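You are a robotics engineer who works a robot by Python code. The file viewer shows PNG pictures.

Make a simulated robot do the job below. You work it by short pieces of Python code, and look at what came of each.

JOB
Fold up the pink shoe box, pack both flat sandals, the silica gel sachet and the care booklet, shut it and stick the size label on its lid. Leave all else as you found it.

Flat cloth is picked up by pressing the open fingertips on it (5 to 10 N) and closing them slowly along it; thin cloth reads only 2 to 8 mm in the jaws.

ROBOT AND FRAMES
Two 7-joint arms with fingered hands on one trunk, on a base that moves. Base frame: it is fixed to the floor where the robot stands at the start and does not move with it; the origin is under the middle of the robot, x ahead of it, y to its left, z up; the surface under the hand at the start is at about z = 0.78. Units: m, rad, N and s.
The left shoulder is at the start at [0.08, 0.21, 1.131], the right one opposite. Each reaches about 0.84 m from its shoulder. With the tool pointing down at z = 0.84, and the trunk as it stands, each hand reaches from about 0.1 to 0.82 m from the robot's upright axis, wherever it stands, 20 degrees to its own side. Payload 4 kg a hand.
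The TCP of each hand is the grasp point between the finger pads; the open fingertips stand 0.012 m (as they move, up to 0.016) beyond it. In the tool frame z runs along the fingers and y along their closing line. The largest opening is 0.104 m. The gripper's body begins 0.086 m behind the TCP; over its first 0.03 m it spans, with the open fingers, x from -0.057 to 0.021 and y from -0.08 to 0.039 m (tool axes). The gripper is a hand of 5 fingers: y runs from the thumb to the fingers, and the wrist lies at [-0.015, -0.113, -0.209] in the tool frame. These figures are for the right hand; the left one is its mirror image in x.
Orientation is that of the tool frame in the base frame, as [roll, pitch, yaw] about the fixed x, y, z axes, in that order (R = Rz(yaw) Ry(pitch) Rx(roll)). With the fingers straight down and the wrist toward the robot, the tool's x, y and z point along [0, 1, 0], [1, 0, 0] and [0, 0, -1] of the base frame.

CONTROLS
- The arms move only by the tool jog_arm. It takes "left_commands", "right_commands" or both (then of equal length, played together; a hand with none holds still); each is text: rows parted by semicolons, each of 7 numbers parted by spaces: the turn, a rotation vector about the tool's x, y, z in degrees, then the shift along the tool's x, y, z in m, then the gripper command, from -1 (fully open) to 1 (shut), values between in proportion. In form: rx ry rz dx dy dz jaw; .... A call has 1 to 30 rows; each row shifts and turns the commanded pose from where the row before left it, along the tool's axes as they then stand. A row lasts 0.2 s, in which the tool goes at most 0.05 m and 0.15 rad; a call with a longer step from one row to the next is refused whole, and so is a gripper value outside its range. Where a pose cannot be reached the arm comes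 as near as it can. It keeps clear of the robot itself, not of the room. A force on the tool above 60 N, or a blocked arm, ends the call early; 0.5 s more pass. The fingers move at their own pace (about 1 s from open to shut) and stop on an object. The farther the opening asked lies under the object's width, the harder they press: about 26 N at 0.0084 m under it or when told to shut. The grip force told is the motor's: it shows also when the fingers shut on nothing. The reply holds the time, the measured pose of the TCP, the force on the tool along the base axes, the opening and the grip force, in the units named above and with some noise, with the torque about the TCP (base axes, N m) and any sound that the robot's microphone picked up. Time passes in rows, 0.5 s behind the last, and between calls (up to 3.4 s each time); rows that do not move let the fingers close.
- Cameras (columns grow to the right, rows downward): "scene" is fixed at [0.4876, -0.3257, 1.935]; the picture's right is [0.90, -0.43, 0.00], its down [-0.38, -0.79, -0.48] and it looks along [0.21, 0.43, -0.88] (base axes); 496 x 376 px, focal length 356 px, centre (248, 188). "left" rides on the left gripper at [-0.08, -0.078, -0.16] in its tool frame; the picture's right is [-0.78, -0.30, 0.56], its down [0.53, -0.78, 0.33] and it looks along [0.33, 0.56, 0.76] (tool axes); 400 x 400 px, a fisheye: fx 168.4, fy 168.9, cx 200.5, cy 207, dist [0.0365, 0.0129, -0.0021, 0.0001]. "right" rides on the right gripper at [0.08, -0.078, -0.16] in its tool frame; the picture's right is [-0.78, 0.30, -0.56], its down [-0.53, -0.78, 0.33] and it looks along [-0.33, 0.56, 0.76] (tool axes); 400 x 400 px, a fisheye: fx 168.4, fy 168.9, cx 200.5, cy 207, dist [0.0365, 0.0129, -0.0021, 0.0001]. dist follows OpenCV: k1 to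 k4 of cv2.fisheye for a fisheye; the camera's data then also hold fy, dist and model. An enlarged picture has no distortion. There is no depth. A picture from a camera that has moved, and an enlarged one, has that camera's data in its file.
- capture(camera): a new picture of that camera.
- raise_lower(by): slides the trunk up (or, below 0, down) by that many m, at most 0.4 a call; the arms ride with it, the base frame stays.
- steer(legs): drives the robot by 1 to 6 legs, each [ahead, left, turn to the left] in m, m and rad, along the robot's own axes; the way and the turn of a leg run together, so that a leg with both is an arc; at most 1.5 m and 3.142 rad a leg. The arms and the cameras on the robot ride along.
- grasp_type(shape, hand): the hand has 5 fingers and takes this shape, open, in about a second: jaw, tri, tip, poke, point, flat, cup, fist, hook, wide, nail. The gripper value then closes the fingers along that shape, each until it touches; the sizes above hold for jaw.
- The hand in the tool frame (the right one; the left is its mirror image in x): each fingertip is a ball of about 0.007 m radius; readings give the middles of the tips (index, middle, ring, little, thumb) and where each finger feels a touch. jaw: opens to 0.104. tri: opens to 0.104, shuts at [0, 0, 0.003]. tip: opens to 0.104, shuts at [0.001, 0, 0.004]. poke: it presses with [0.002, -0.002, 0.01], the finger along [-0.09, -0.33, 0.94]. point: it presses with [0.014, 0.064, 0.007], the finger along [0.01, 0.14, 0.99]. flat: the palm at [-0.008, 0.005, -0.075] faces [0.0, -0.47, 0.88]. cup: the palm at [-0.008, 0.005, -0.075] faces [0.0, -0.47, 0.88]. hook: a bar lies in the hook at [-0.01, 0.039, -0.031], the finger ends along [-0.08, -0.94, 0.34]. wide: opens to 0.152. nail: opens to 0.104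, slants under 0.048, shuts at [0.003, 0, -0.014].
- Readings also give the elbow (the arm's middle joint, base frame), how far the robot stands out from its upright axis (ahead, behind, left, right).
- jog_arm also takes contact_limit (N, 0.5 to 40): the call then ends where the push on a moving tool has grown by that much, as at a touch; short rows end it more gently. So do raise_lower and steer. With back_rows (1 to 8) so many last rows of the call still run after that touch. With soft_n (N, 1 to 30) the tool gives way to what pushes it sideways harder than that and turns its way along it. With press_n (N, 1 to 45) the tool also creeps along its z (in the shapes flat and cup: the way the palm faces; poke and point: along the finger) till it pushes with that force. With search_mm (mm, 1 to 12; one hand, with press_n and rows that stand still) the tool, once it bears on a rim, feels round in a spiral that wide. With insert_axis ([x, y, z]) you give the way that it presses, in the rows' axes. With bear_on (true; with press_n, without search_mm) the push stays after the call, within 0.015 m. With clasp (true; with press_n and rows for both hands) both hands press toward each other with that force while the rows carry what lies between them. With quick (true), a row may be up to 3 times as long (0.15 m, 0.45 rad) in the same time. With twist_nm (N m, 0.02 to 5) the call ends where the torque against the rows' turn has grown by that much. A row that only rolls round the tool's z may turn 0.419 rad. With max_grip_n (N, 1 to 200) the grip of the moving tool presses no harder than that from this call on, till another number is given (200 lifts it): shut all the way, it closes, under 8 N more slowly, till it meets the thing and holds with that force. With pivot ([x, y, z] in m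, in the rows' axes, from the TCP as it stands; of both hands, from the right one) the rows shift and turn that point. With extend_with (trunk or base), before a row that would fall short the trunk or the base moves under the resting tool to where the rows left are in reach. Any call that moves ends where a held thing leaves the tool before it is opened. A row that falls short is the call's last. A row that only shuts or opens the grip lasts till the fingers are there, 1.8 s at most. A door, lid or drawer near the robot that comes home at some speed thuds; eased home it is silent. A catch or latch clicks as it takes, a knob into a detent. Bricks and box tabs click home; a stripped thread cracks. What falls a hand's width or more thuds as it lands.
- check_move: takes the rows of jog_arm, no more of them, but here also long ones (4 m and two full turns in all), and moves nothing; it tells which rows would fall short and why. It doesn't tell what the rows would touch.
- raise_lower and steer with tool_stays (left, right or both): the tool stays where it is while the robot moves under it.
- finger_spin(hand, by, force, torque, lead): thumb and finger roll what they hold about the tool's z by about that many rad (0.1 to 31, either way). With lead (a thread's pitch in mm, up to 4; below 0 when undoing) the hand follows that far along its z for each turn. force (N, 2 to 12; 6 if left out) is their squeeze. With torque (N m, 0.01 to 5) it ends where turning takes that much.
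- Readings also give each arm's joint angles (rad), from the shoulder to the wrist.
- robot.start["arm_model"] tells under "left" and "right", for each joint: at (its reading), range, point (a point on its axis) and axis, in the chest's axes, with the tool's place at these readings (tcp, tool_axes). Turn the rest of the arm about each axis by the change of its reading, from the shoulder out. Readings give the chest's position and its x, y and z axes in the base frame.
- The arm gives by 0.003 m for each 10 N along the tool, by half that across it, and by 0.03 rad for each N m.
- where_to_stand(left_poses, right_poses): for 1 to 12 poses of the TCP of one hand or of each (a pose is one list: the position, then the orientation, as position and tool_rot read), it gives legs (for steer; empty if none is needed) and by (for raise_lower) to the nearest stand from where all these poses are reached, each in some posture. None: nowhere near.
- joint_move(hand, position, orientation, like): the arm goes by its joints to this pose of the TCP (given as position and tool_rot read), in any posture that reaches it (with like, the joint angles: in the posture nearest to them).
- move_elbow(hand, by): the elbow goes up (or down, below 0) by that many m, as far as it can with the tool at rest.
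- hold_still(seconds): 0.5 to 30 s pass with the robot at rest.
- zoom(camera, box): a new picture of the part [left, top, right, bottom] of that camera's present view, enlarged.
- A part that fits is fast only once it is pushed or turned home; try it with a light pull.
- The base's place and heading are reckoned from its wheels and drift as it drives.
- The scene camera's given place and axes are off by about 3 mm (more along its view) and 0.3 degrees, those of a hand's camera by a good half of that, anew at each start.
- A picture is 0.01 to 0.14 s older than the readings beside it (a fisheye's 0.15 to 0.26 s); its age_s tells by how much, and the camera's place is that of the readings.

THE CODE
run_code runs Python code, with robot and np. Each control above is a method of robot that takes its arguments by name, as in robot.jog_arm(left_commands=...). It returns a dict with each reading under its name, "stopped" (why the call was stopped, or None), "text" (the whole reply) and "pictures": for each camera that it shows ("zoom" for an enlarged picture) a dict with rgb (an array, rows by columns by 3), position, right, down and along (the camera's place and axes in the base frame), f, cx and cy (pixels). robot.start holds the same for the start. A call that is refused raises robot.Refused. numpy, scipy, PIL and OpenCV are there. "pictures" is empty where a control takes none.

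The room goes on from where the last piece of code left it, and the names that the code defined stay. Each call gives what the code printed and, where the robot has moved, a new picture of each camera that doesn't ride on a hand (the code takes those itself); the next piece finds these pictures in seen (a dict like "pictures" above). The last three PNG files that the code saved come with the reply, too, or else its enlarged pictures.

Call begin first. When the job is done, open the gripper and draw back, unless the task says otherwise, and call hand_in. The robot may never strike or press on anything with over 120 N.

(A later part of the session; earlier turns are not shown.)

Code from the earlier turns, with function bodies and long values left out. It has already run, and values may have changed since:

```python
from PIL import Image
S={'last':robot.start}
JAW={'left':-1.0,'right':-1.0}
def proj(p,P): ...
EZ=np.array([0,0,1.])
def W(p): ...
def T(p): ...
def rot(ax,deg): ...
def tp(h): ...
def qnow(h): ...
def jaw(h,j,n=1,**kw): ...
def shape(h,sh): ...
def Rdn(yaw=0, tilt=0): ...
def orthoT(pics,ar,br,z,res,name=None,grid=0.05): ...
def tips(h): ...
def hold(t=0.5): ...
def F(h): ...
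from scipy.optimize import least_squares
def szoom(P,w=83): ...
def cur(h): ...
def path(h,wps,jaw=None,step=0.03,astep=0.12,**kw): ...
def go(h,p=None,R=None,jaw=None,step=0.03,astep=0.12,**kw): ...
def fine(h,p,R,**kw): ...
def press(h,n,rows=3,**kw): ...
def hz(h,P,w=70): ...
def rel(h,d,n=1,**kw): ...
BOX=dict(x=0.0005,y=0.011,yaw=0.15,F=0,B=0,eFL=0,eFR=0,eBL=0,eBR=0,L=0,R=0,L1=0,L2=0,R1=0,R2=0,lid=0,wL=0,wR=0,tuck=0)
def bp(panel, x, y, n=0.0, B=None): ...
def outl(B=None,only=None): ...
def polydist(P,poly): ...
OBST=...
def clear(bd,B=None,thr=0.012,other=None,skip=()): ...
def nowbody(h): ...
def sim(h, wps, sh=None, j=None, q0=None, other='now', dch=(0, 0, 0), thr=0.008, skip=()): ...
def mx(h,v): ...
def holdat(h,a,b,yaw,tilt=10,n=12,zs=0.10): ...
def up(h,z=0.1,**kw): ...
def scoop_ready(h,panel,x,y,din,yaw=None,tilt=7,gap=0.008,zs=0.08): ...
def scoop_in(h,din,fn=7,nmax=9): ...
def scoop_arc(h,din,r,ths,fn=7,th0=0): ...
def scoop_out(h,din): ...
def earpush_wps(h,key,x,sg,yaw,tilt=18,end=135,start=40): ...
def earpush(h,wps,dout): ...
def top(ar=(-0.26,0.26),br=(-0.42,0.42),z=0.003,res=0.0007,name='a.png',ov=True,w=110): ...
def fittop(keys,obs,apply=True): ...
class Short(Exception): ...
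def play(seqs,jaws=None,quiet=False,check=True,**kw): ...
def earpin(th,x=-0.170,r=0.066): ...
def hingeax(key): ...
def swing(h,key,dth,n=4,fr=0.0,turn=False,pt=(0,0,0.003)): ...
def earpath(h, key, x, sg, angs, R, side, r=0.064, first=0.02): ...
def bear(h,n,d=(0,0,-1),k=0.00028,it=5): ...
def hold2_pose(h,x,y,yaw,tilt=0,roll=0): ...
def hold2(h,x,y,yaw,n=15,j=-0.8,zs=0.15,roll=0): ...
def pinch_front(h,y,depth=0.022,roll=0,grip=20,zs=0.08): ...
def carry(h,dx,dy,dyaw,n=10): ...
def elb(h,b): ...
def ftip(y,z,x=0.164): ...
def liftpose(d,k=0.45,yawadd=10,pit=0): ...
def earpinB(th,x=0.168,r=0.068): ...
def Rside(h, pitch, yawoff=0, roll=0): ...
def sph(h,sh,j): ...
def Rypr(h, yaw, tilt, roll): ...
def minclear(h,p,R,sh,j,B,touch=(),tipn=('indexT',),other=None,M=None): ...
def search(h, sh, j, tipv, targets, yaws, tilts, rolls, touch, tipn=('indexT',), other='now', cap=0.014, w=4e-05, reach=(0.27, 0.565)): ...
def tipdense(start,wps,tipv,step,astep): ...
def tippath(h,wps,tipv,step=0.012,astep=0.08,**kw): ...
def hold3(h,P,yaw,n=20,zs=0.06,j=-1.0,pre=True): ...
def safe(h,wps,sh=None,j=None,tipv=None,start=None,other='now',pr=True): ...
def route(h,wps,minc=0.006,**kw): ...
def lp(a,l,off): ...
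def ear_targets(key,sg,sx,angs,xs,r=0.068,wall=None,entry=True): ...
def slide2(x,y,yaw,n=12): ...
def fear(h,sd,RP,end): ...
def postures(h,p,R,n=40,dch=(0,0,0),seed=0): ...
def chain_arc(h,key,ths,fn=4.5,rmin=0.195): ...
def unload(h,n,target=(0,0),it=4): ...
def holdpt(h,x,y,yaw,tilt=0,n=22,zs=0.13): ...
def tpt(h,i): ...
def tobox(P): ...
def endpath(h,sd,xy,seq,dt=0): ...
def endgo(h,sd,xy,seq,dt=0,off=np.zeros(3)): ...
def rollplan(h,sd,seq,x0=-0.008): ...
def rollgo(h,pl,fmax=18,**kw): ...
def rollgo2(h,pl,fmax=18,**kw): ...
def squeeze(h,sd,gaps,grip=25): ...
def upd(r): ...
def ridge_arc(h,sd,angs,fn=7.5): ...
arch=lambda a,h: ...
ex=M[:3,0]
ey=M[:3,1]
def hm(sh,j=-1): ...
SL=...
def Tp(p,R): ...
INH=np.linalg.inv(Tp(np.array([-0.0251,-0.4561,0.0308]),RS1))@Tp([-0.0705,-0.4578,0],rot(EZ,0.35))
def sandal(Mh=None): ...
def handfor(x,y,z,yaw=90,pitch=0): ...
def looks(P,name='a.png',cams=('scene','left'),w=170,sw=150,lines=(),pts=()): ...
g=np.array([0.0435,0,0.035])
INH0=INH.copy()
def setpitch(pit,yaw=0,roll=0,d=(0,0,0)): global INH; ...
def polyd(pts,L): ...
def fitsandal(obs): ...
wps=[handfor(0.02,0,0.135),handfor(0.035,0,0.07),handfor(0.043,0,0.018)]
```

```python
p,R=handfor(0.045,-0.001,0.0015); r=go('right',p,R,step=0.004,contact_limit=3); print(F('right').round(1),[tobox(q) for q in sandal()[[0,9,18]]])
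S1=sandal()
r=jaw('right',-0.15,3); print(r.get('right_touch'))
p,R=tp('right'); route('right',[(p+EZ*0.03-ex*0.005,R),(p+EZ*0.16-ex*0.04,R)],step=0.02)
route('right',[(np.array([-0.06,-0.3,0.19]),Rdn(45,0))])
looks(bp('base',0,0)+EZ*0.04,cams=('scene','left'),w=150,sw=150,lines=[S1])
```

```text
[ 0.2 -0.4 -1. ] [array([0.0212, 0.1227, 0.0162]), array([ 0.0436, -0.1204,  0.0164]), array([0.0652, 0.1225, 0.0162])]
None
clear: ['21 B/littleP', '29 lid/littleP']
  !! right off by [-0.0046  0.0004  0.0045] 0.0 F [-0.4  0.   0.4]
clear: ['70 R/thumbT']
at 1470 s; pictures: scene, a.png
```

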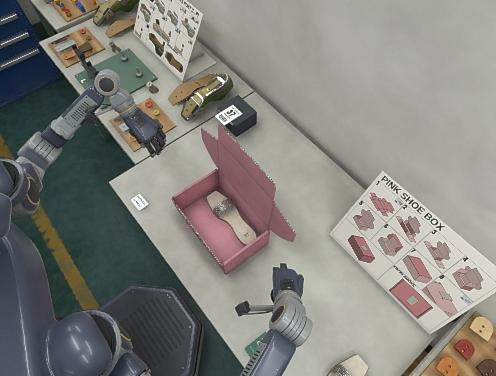

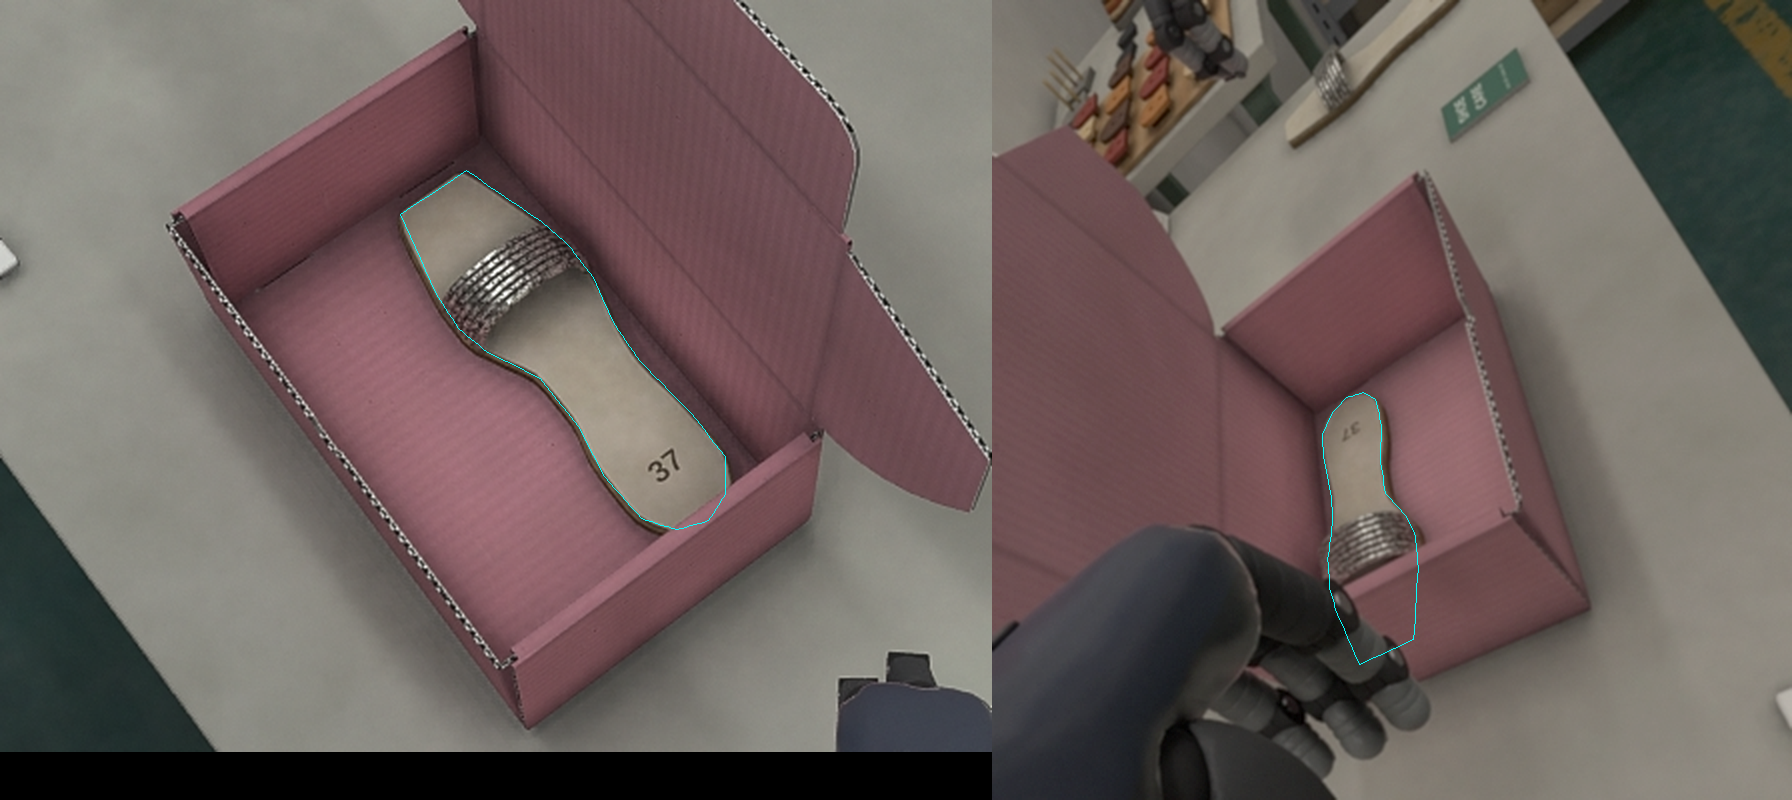

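```python
RS2=Rypr('right',-0.3,0,-5); G2=np.array([-0.0405,-0.5835,0.031]); JAW['right']=-0.25
route('right',[(np.array([-0.06,-0.5,0.16]),Rdn(15,0)),(G2+EZ*0.08,RS2)]); fine('right',G2+EZ*0.03,RS2,step=0.015)
r=go('right',G2,RS2,step=0.006,contact_limit=4); print(tp('right')[0],F('right').round(1),S['last'].get('right_touch'),tips('right')[[0,1,4]])
SL0=SL.copy(); SL=SL0*[1,-1,1]
INH0=np.linalg.inv(Tp(*tp('right')))@Tp([-0.084,-0.583,0],rot(EZ,-0.3)); setpitch(0)
looks(G2+[-0.04,0,0],cams=('right','left'),w=160,lines=[sandal()])
```

```text
clear: ['95 wR/middleP', '100 table/indexT']
  !! right off by [ 0.0047  0.0009 -0.0073] 0.011 F [ 0.1 -0.3  0.2]
[-0.0413 -0.5837  0.0299] [ 0.3  0.3 -0.1] None [[-0.0016 -0.5753  0.0247]
 [-0.0016 -0.5918  0.0254]
 [-0.0809 -0.5834  0.0263]]
at 1477 s; pictures: scene, a.png
```

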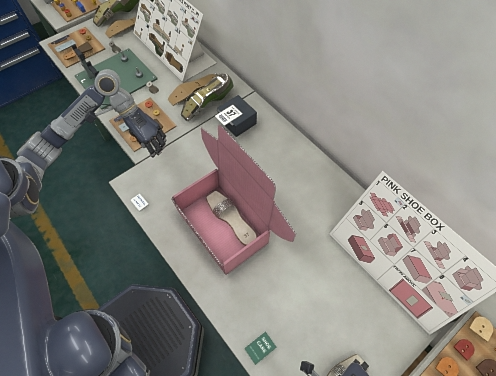

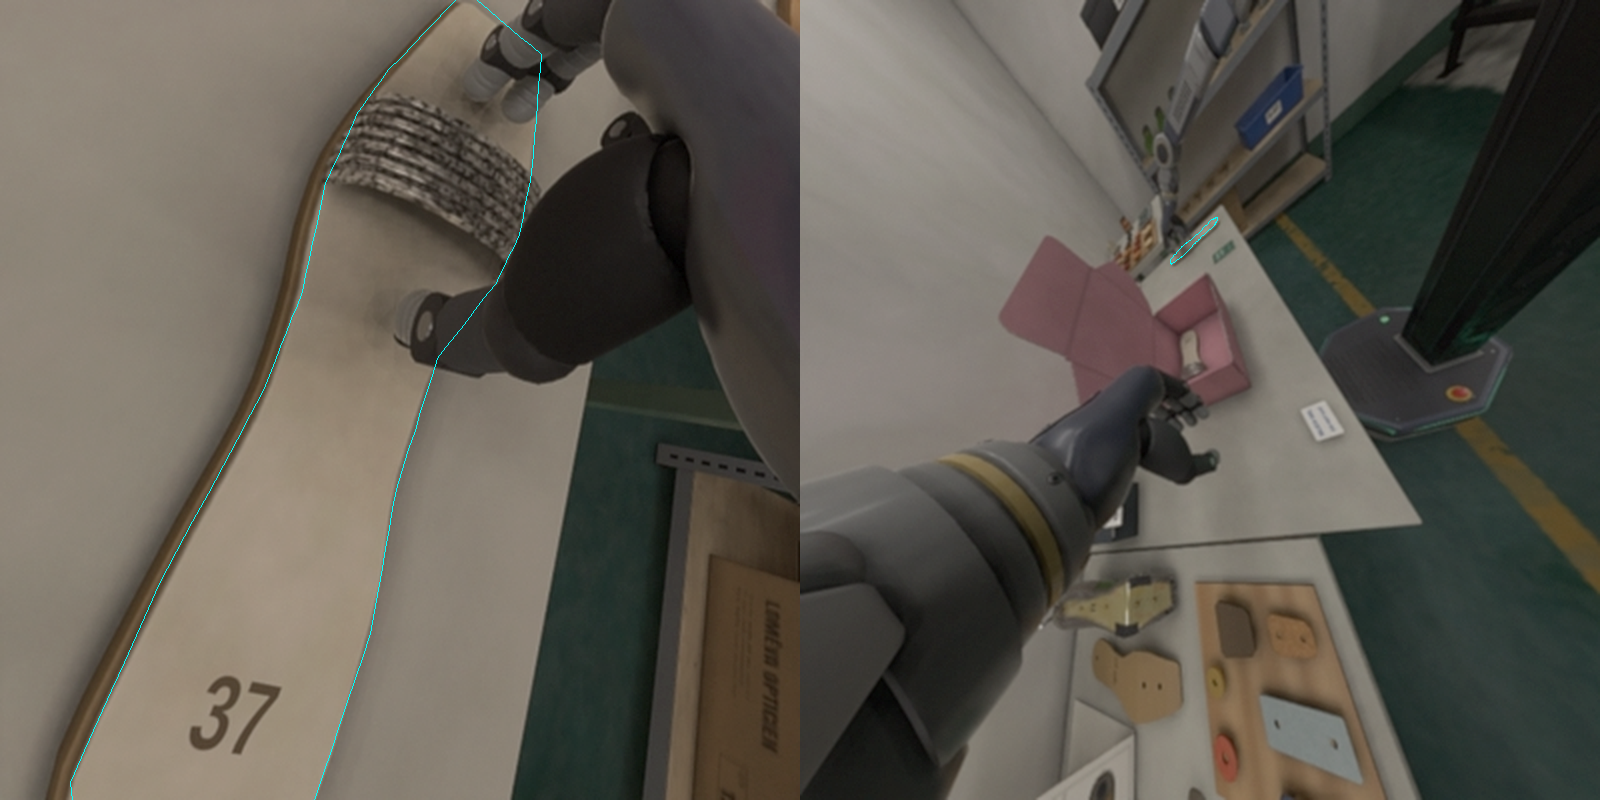

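```python
r=jaw('right',1,3,max_grip_n=12); print(r['right_finger_gap'],r['right_grasp_force'],r.get('right_touch'),F('right').round(1))
rel('right',EZ*0.025,4); hold(0.5); r=S['last']; print(r['right_finger_gap'],r.get('right_touch'),F('right').round(1),tp('right')[0])
setpitch(7)
p,R=tp('right'); P1,R1_=handfor(-0.03,0.0,0.15)
if r['right_finger_gap']>0.02:
    route('right',[(p*[1,1,0]+[0,0.02,0.19],R),(np.array([-0.06,-0.3,0.19]),rot(EZ,45)@R),(np.array([-0.06,-0.12,0.19]),R1_),(P1,R1_)],step=0.02,astep=0.07)
r=S['last']; print(r['right_finger_gap'],r.get('right_touch'),F('right').round(1),qnow('right'))
looks(sandal().mean(0),cams=('left','right'),w=200,lines=[sandal()])
```

```text
0.0263 11.9 [[0.0089, 0.0173, -0.0007], [-0.0088, 0.0162, 0.0017], None, None, [-0.0001, -0.0157, -0.0081]] [ 0.4 -0.3 -1.4]
0.0264 [[0.0093, 0.0169, -0.0006], [-0.009, 0.0168, 0.001], None, None, [0.0002, -0.016, -0.0079]] [-0.7  0.4 -0.9] [-0.0402 -0.5854  0.0551]
clear: ['55 table/indexT', '108 wR/middleP', '67 R1/indexT', '69 R1/thumbT']
0.0245 [[0.0099, 0.0176, -0.0044], [-0.0096, 0.0188, -0.0044], None, None, [-0.0001, -0.0162, -0.0092]] [-0.1  0.1 -1.4] [ 0.48   1.368 -1.593  1.524  1.73  -0.833 -0.663]
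at 1493 s; pictures: scene, a.png
```

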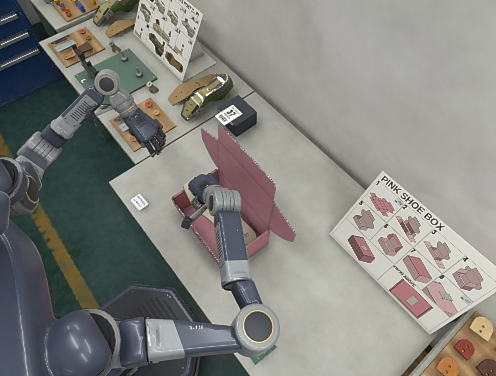

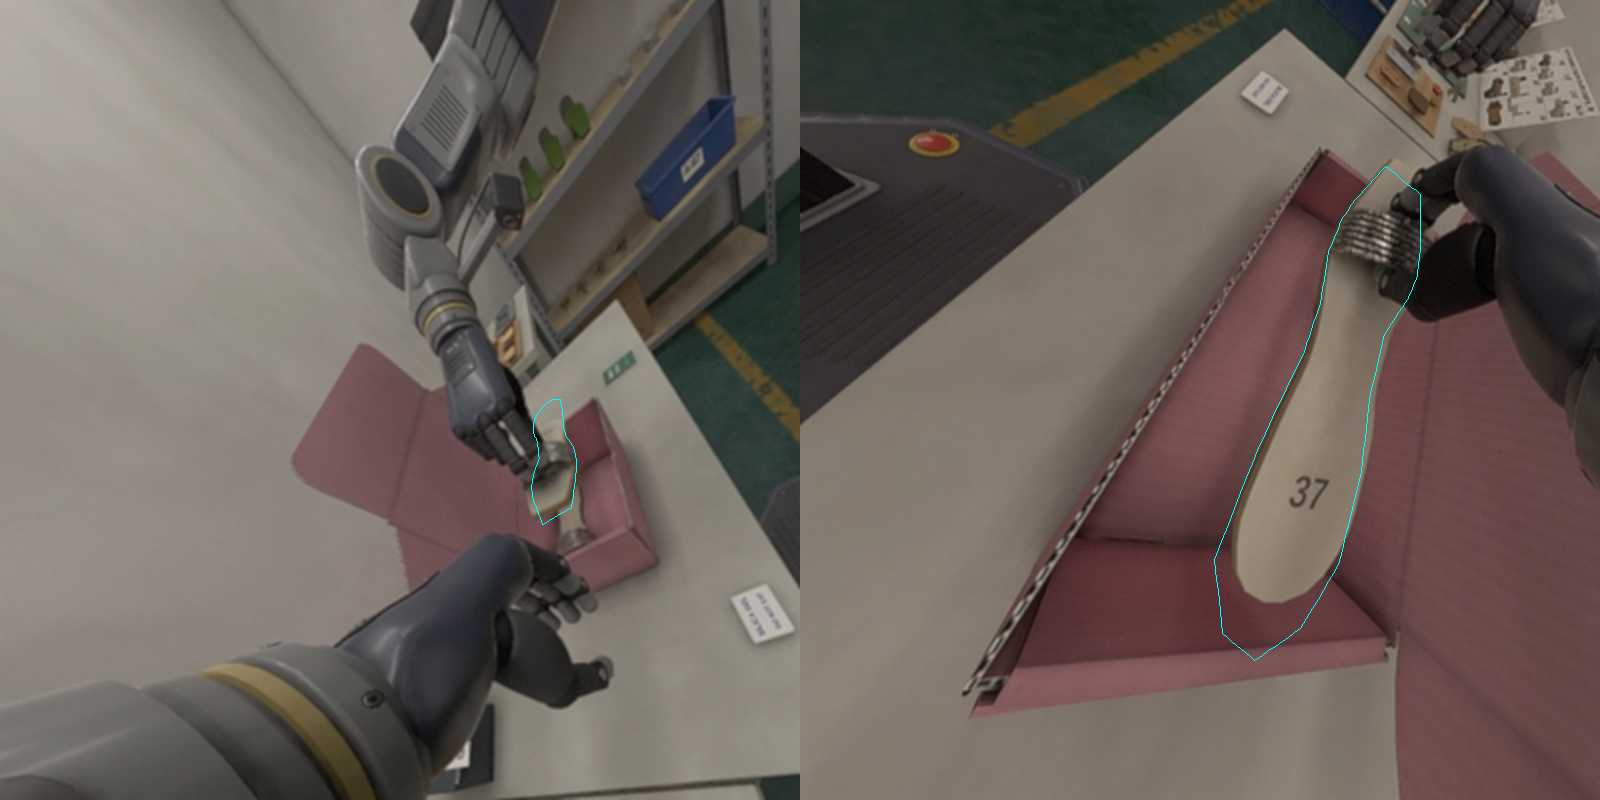

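```python
fitsandal({'right':[(1237,560),(1243,500),(1275,420),(1305,355),(1325,290),(1343,222),(1393,158),(1250,597),(1285,602),(1318,582),(1348,530),(1366,460),(1375,390),(1392,330)],'left':[(553,418),(531,513),(566,497)]})
print([tobox(q) for q in sandal()[[0,9,18]]])
P1,R1_=handfor(-0.036,0.0,0.14); go('right',P1,R1_,step=0.01,astep=0.04); r=S['last']; print(r['right_finger_gap'],r.get('right_touch'))
looks(sandal().mean(0),cams=('left','right'),w=200,lines=[sandal()])
```

```text
[-0.3  2.8 -6.  -0.4 -0.1  2.5] [ 1.  0.  1.  2.  1.  1.  2.  1.  1.  2.  1.  0.  0.  1.  2.  2.  2.  1. -4. -0. -0.  3.]
[array([-0.0051,  0.1226,  0.1799]), array([-0.0171, -0.1189,  0.1459]), array([-0.0488,  0.1212,  0.1748])]
0.0245 [[0.0085, 0.018, -0.0034], [-0.0096, 0.0193, -0.0056], None, None, [0.0, -0.0158, -0.0087]]
at 1495 s; pictures: scene, a.png
```

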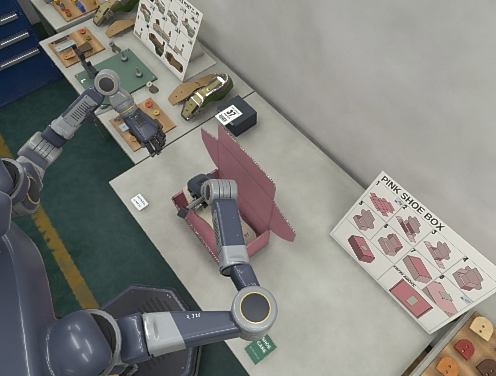

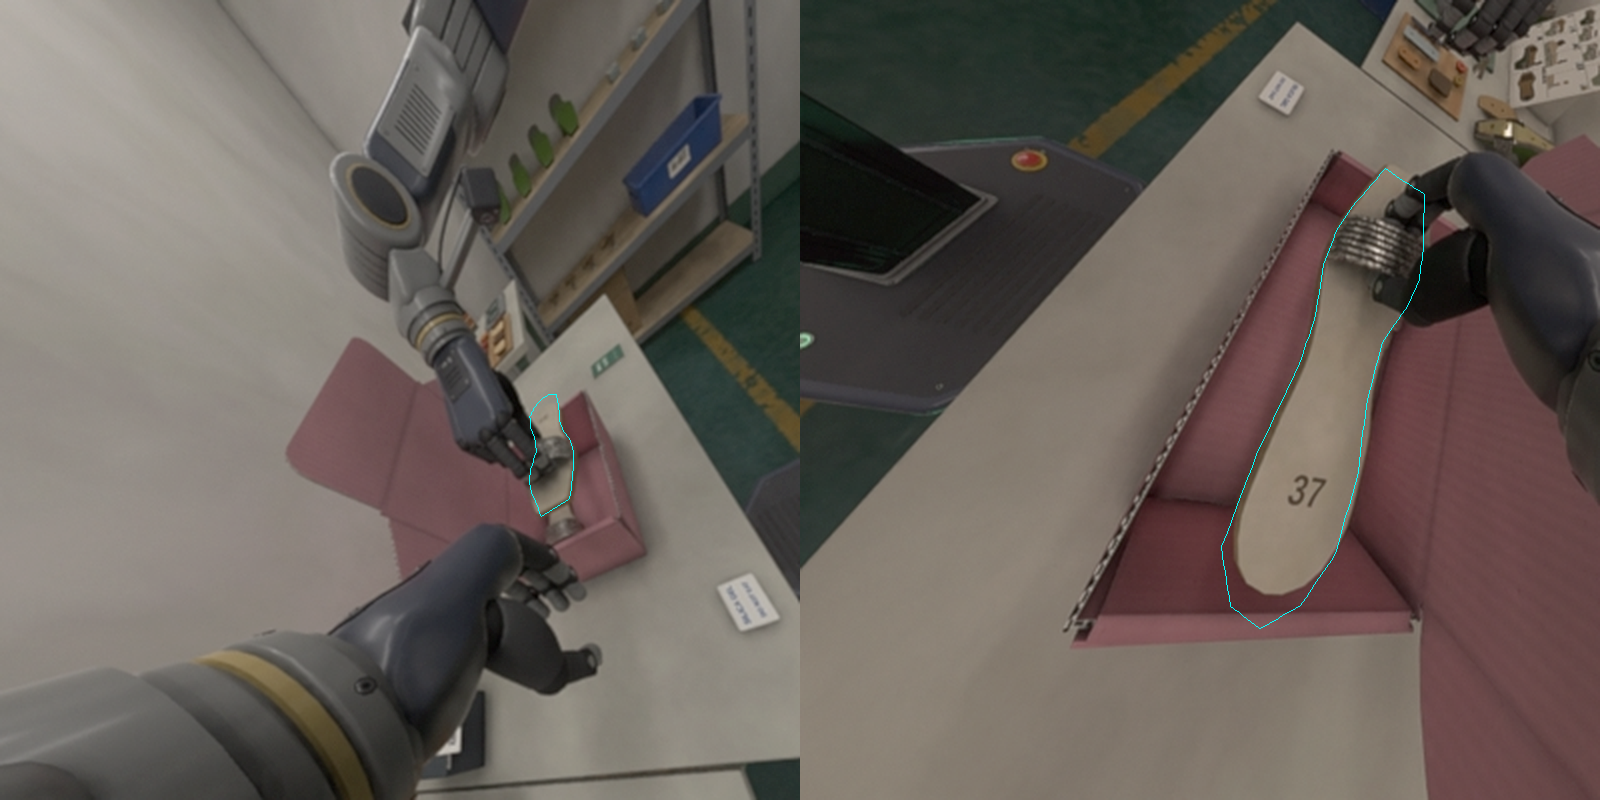

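```python
setpitch(-3,2.0,-3,(0,0,0.002))
wps=[handfor(-0.036,-0.001,0.07),handfor(-0.036,-0.001,0.02)]
sim('right',wps,thr=0.02,skip=('base','table'))
path('right',wps,step=0.012,astep=0.05,contact_limit=4)
print(F('right').round(1),[tobox(q) for q in sandal()[[0,9,18]]],S['last']['right_finger_gap'])
looks(sandal().mean(0),cams=('scene','right'),w=220,sw=150,lines=[sandal()])
```

```text
[-0.06   0.055  0.098]  q [ 0.3  1.2 -1.6  1.4  1.5 -0.9 -0.6]  []
[-0.06   0.055  0.048]  q [ 0.3  1.1 -1.6  1.3  1.4 -0.9 -0.6]  []
[-0.  -0.1 -1.6] [array([-0.0103,  0.1212,  0.0359]), array([-0.0333, -0.1218,  0.0355]), array([-0.0543,  0.1211,  0.0361])] 0.024
at 1500 s; pictures: scene, a.png
```

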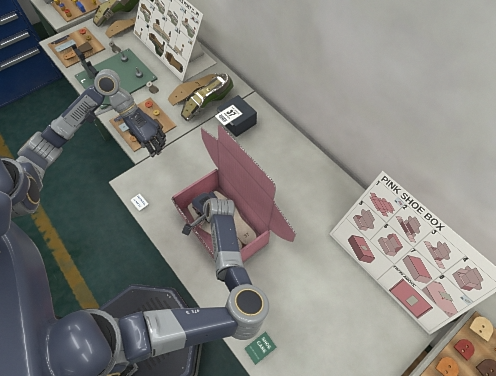

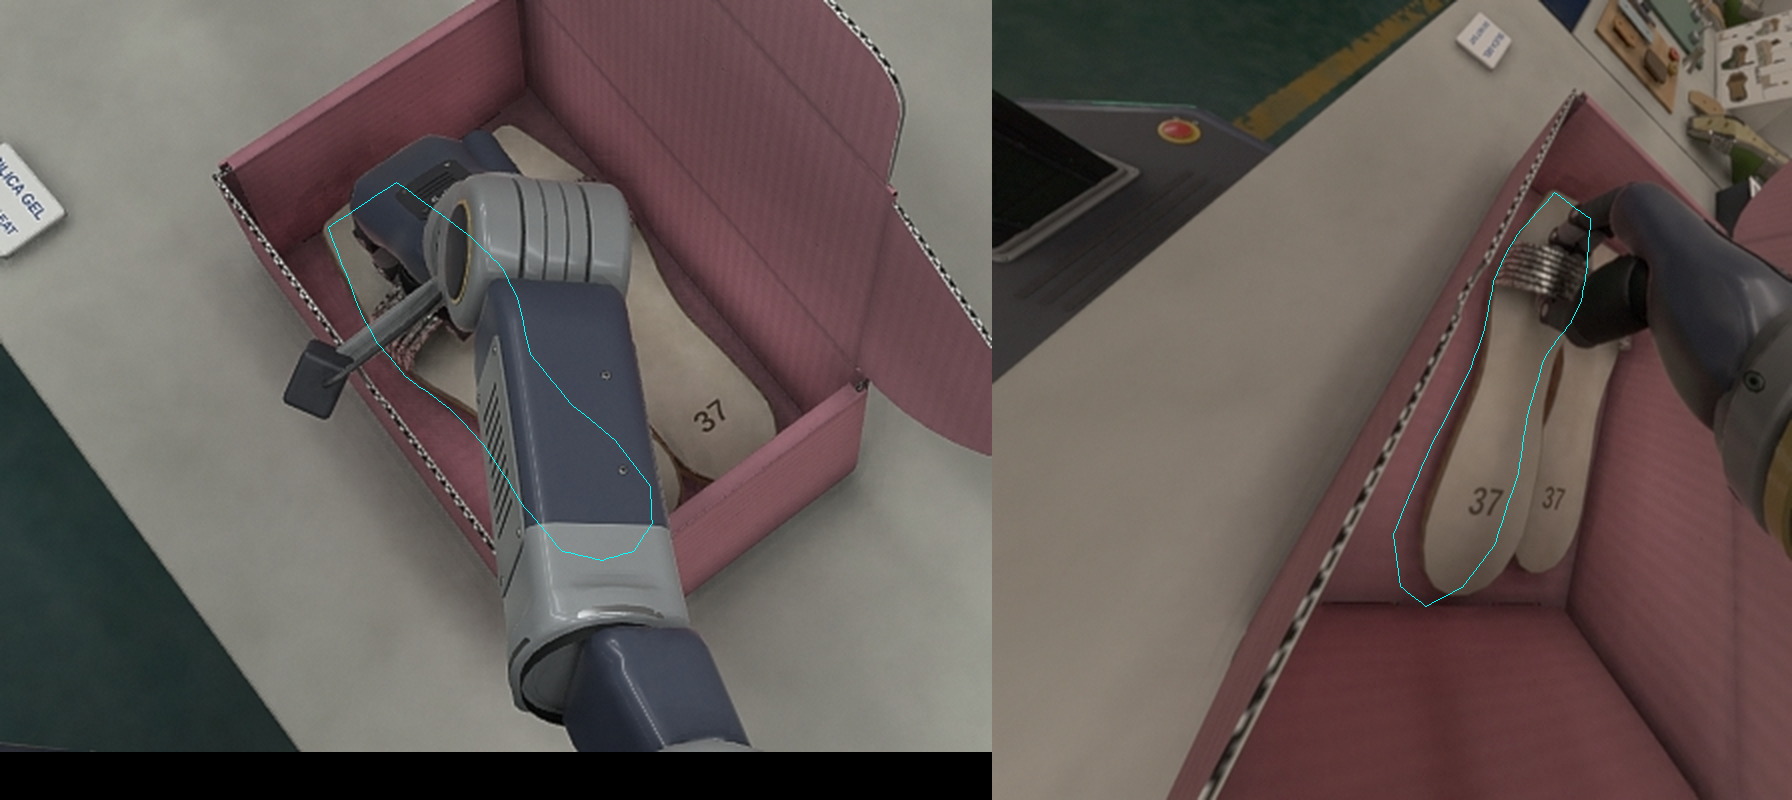

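```python
fitsandal({'right':[(1424,560),(1430,500),(1462,420),(1482,360),(1493,300),(1510,245),(1553,190),(1445,592),(1485,590),(1515,555),(1535,490),(1543,430),(1555,360)],'scene':[(326,230),(679,490),(345,202),(425,383),(350,300)]})
print([tobox(q) for q in sandal()[[0,9,18]]])
p,R=handfor(-0.037,0.0,0.014); sim('right',[(p,R)],thr=0.02,skip=('base','table'))
go('right',p,R,step=0.005,astep=0.03,contact_limit=4)
looks(sandal().mean(0),cams=('scene','right'),w=220,sw=150,lines=[sandal()])
```

```text
[-3.9  8.  -8.5 -0.7  1.9  5.4] [ 3.  4.  1.  2.  0.  0.  0.  1.  1.  2.  1.  1.  1.  1.  5.  8.  2.  1.  2. -5. -1.  2.  6.]
[array([-0.0183,  0.1232,  0.0433]), array([-0.016 , -0.1208,  0.0355]), array([-0.0619,  0.1187,  0.0395])]
[-0.061  0.056  0.038]  q [ 0.3  1.2 -1.7  1.2  1.6 -0.8 -0.5]  []
  !! right off by [0.0049 0.0004 0.002 ] 0.011 F [ 0.4 -0.2 -1.5]
at 1501 s; pictures: scene, a.png
```

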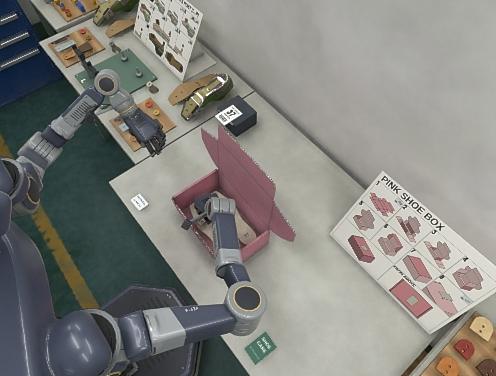

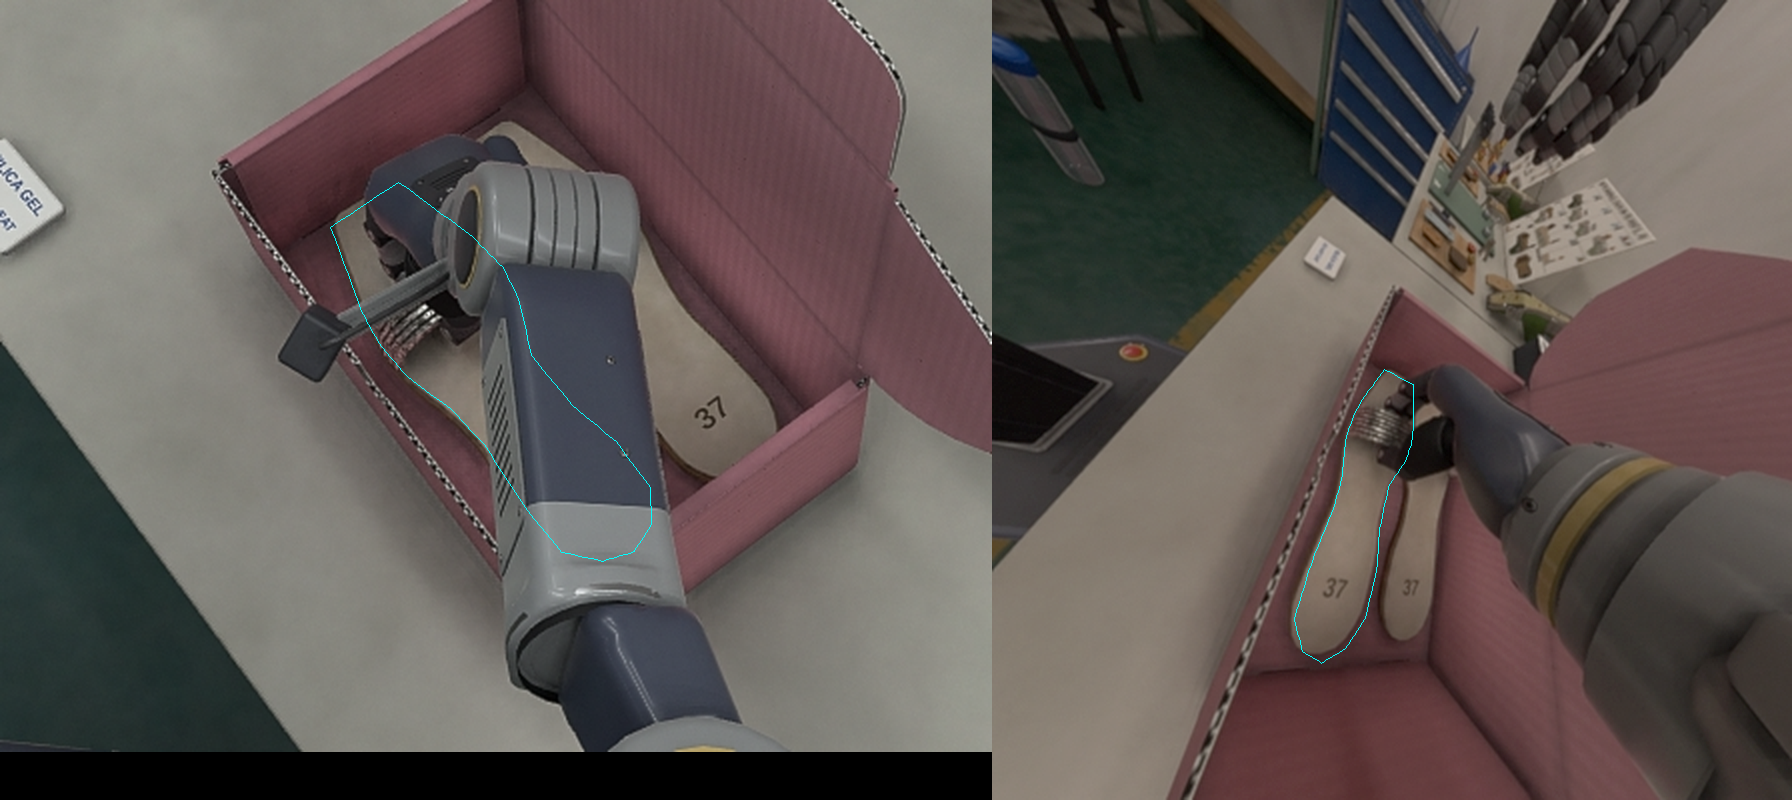

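```python
print([tobox(q) for q in sandal()[[0,9,18]]])
rel('right',-ex*0.003-ey*0.001-EZ*0.006,2)
r=rel('right',-EZ*0.018,6,contact_limit=3); hold(0.5); print(F('right').round(1),[tobox(q) for q in sandal()[[0,9,18]]],tp('right')[0])
r=jaw('right',-0.15,3); print(r.get('right_touch'))
p,R=tp('right'); route('right',[(p+EZ*0.03,R),(p+EZ*0.16,R)],step=0.02)
route('right',[(np.array([-0.08,-0.28,0.17]),Rdn(45,0))])
Ms=Tp(bp('base',-0.036,0)*[1,1,0]+[0,0,0.003],rot(EZ,90+BOX['yaw'])); S2=SL@Ms[:3,:3].T+Ms[:3,3]
looks(bp('base',0,0)+EZ*0.04,cams=('scene','left'),w=150,sw=130,lines=[S1,S2]+outl(only=('base','F','L2','R2')))
```

```text
[array([-0.0093,  0.122 ,  0.029 ]), array([-0.0335, -0.1209,  0.0275]), array([-0.0533,  0.1222,  0.029 ])]
   ## t=1503.1 stopped in row 3 (right hand): the force on the tool changed by as much as was asked; the commanded pose now lies on the row's line, as far along as the tool got
 >> stopped in row 3 (right hand): the force on the tool changed by as much as was asked; the commanded pose now lies on the row's line, as far along as the tool got
[-0.3 -1.5  1.3] [array([-0.0151,  0.1195,  0.0215]), array([-0.0383, -0.1235,  0.0198]), array([-0.0591,  0.1195,  0.0213])] [-0.0613  0.0537  0.0327]
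[None, [-0.0129, 0.0444, 0.0119], None, None, None]
clear: ['30 base/middleT', '37 L1/middleP']
  !! right off by [ 0.0021  0.0032 -0.0063] 0.015 F [-0.3 -0.5  0.8]
clear: ['53 R/indexT']
at 1512 s; pictures: scene, a.png
```

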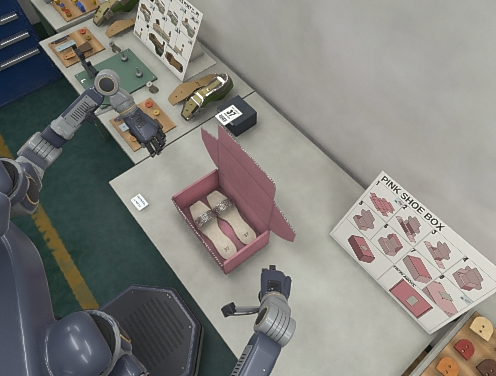

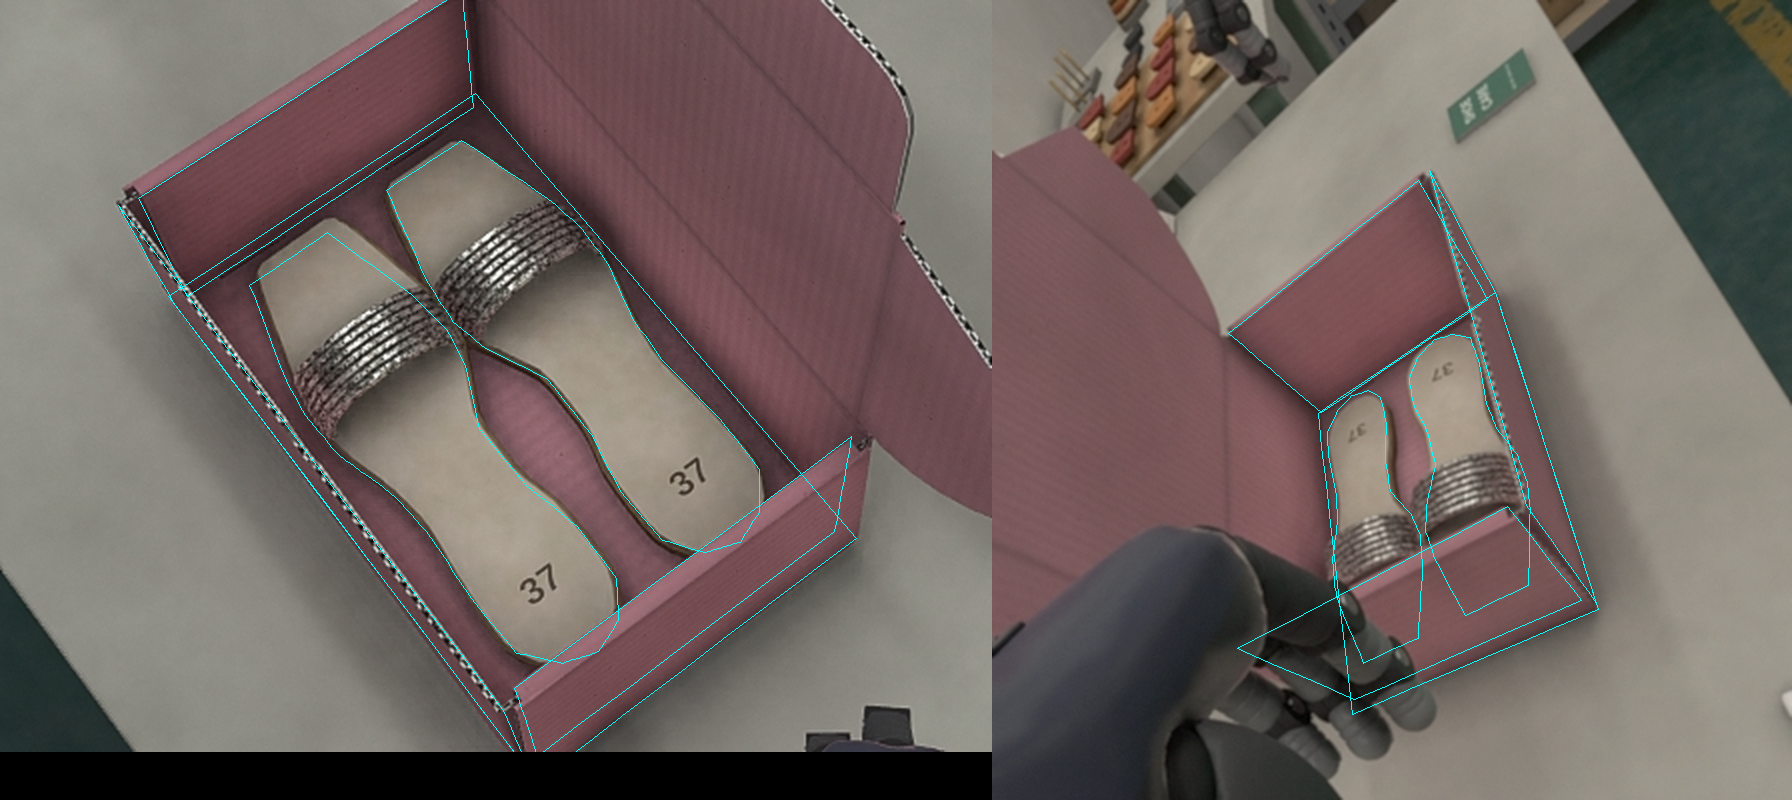

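```python
V=[hz('left',np.array([-0.19,0.285,0.0]),66)]; print(T(V[0]['position']))
orthoT(V,(-0.25,-0.13),(0.225,0.345),0.008,0.00015,'l.png',grid=0.02)
orthoT([szoom(np.array([-0.19,0.285,0.0]),83)],(-0.25,-0.13),(0.225,0.345),0.008,0.00015,'s.png',grid=0.02)
Image.fromarray(np.hstack([np.array(Image.open('l.png')),np.array(Image.open('s.png'))])).save('a.png')
import os; os.remove('l.png'); os.remove('s.png')
```

```text
[-0.1826  0.3667  0.3633]
at 1512 s; pictures: a.png
```

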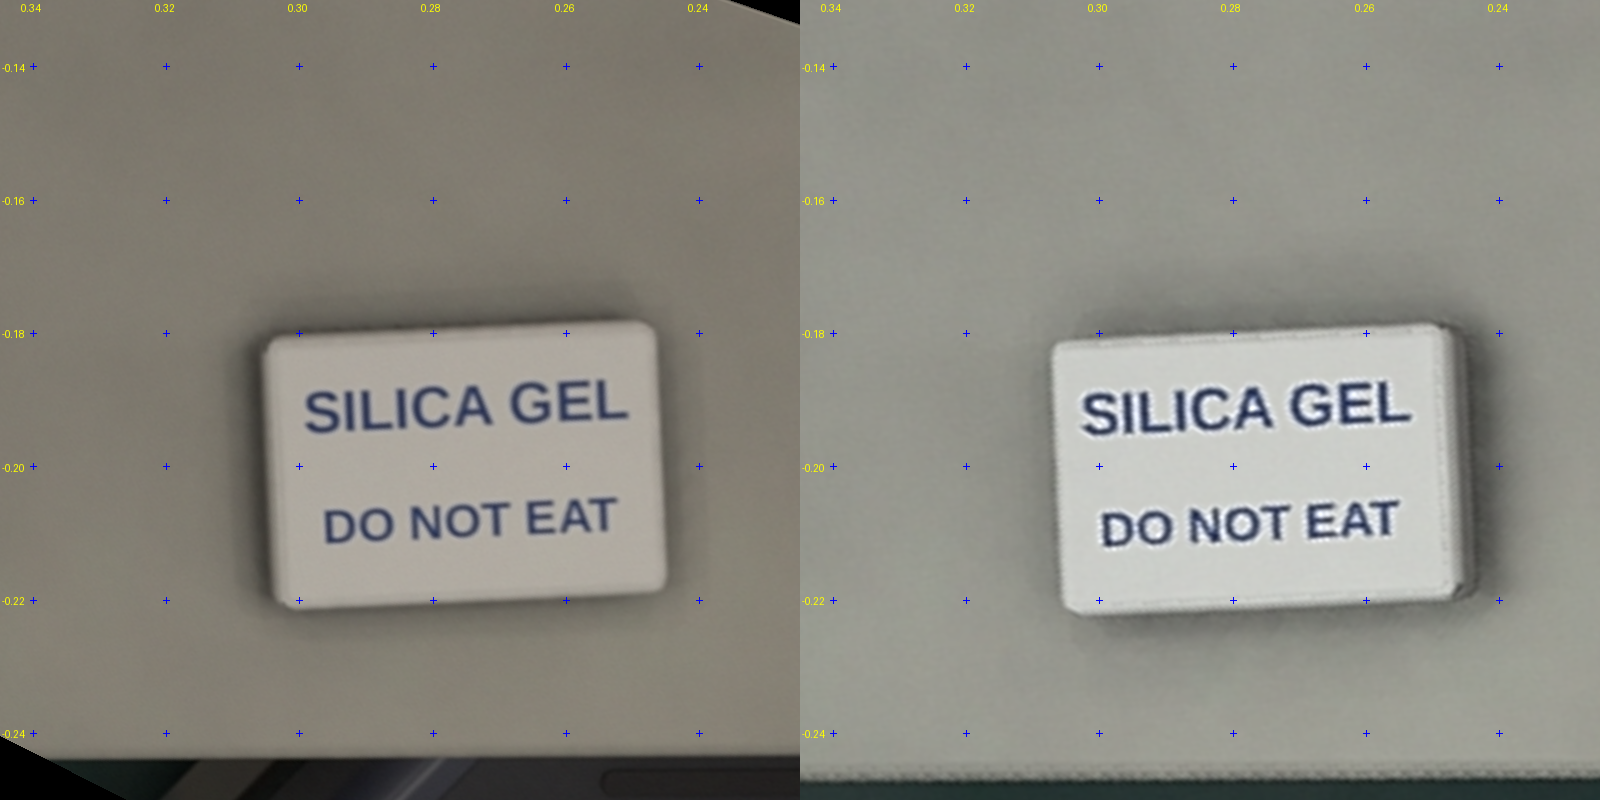

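```python
OBST.pop('sachet',None)
shape('left','tri'); jaw('left',-0.5)
Rg=Rdn(-87.6,0); G=np.array([-0.200,0.2755,0.0125])
Pp=bp('base',-0.042,-0.062)+EZ*0.025; Rp=Rdn(-90+BOX['yaw'],0)
sim('left',[(G+EZ*0.05,Rg),(G,Rg),(G+EZ*0.17,Rg),(Pp+EZ*0.15,Rp),(Pp,Rp)],'tri',-0.4,thr=0.02)
route('left',[(G+EZ*0.07,Rg)]); fine('left',G+EZ*0.02,Rg,step=0.015)
r=go('left',G+EZ*0.002,Rg,step=0.005,contact_limit=3); press('left',2.5,rows=4)
print(tp('left')[0],F('left').round(1),tips('left')[[0,1,4]],S['last'].get('left_touch'))
looks(G,cams=('left',),w=90)
```

```text
[-0.2    0.276  0.062]  q [ 1.6  0.9 -1.7  1.7  1.5 -1.4 -1.4]  []
[-0.2    0.276  0.012]  q [ 1.6  0.9 -1.8  1.6  1.5 -1.3 -1.5]  ['table/middleT 2']
[-0.2    0.276  0.183]  q [ 1.6  1.3 -1.5  1.9  1.9 -1.5 -1.2]  []
[-0.069 -0.048  0.176]  q [ 0.3  1.2 -1.4  1.4  1.6 -1.2 -0.6]  []
[-0.069 -0.048  0.027]  q [ 0.3  0.9 -1.4  1.2  1.4 -1.  -0.9]  ['base/middleT 13', 'eFR/middleP 18', 'R2/middleP 14', 'table/middleT 16']
clear: ['72 table/middleT']
[-0.2004  0.2737  0.0132] [0.1 1.  2.3] [[-0.2063  0.2268  0.009 ]
 [-0.1898  0.228   0.0085]
 [-0.2024  0.3206  0.0107]] [None, [0.0112, 0.0452, 0.0122], None, None, None]
at 1521 s; pictures: scene, a.png
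```

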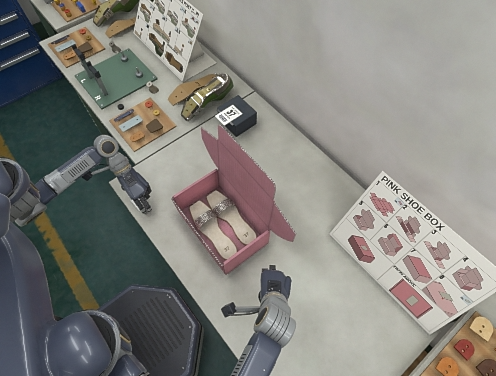

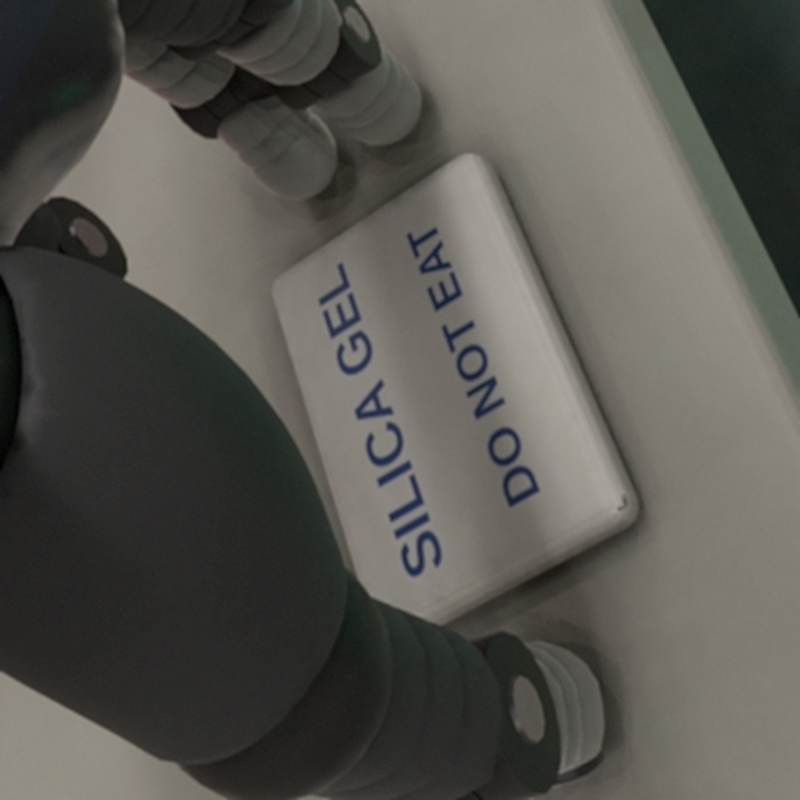

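```python
p,R=tp('left'); go('left',p-EZ*0.0012+[0,0.001,0],Rdn(-87.6,1.3),step=0.003)
r=jaw('left',1,4,max_grip_n=8); print(r['left_finger_gap'],r['left_grasp_force'],r.get('left_touch'),F('left').round(1),tips('left')[[0,1,4]])
rel('left',EZ*0.024,4); r=S['last']; print(r['left_finger_gap'],r['left_grasp_force'],r.get('left_touch'),F('left').round(1))
looks(tp('left')[0],cams=('left','right'),w=90)
```

```text
0.0553 1.5 [[-0.0079, 0.0249, 0.0042], [0.012, 0.0288, 0.0095], None, None, [-0.0033, -0.0415, 0.0093]] [-0.7  2.2  5.1] [[-0.2062  0.2446  0.0081]
 [-0.1896  0.2454  0.0082]
 [-0.2007  0.3166  0.0077]]
0.0509 8.6 [[-0.0089, 0.0248, 0.0036], [0.0085, 0.0248, 0.004], None, None, [-0.0003, -0.0312, 0.0033]] [-1.  -0.3 -1. ]
at 1524 s; pictures: scene, a.png
```

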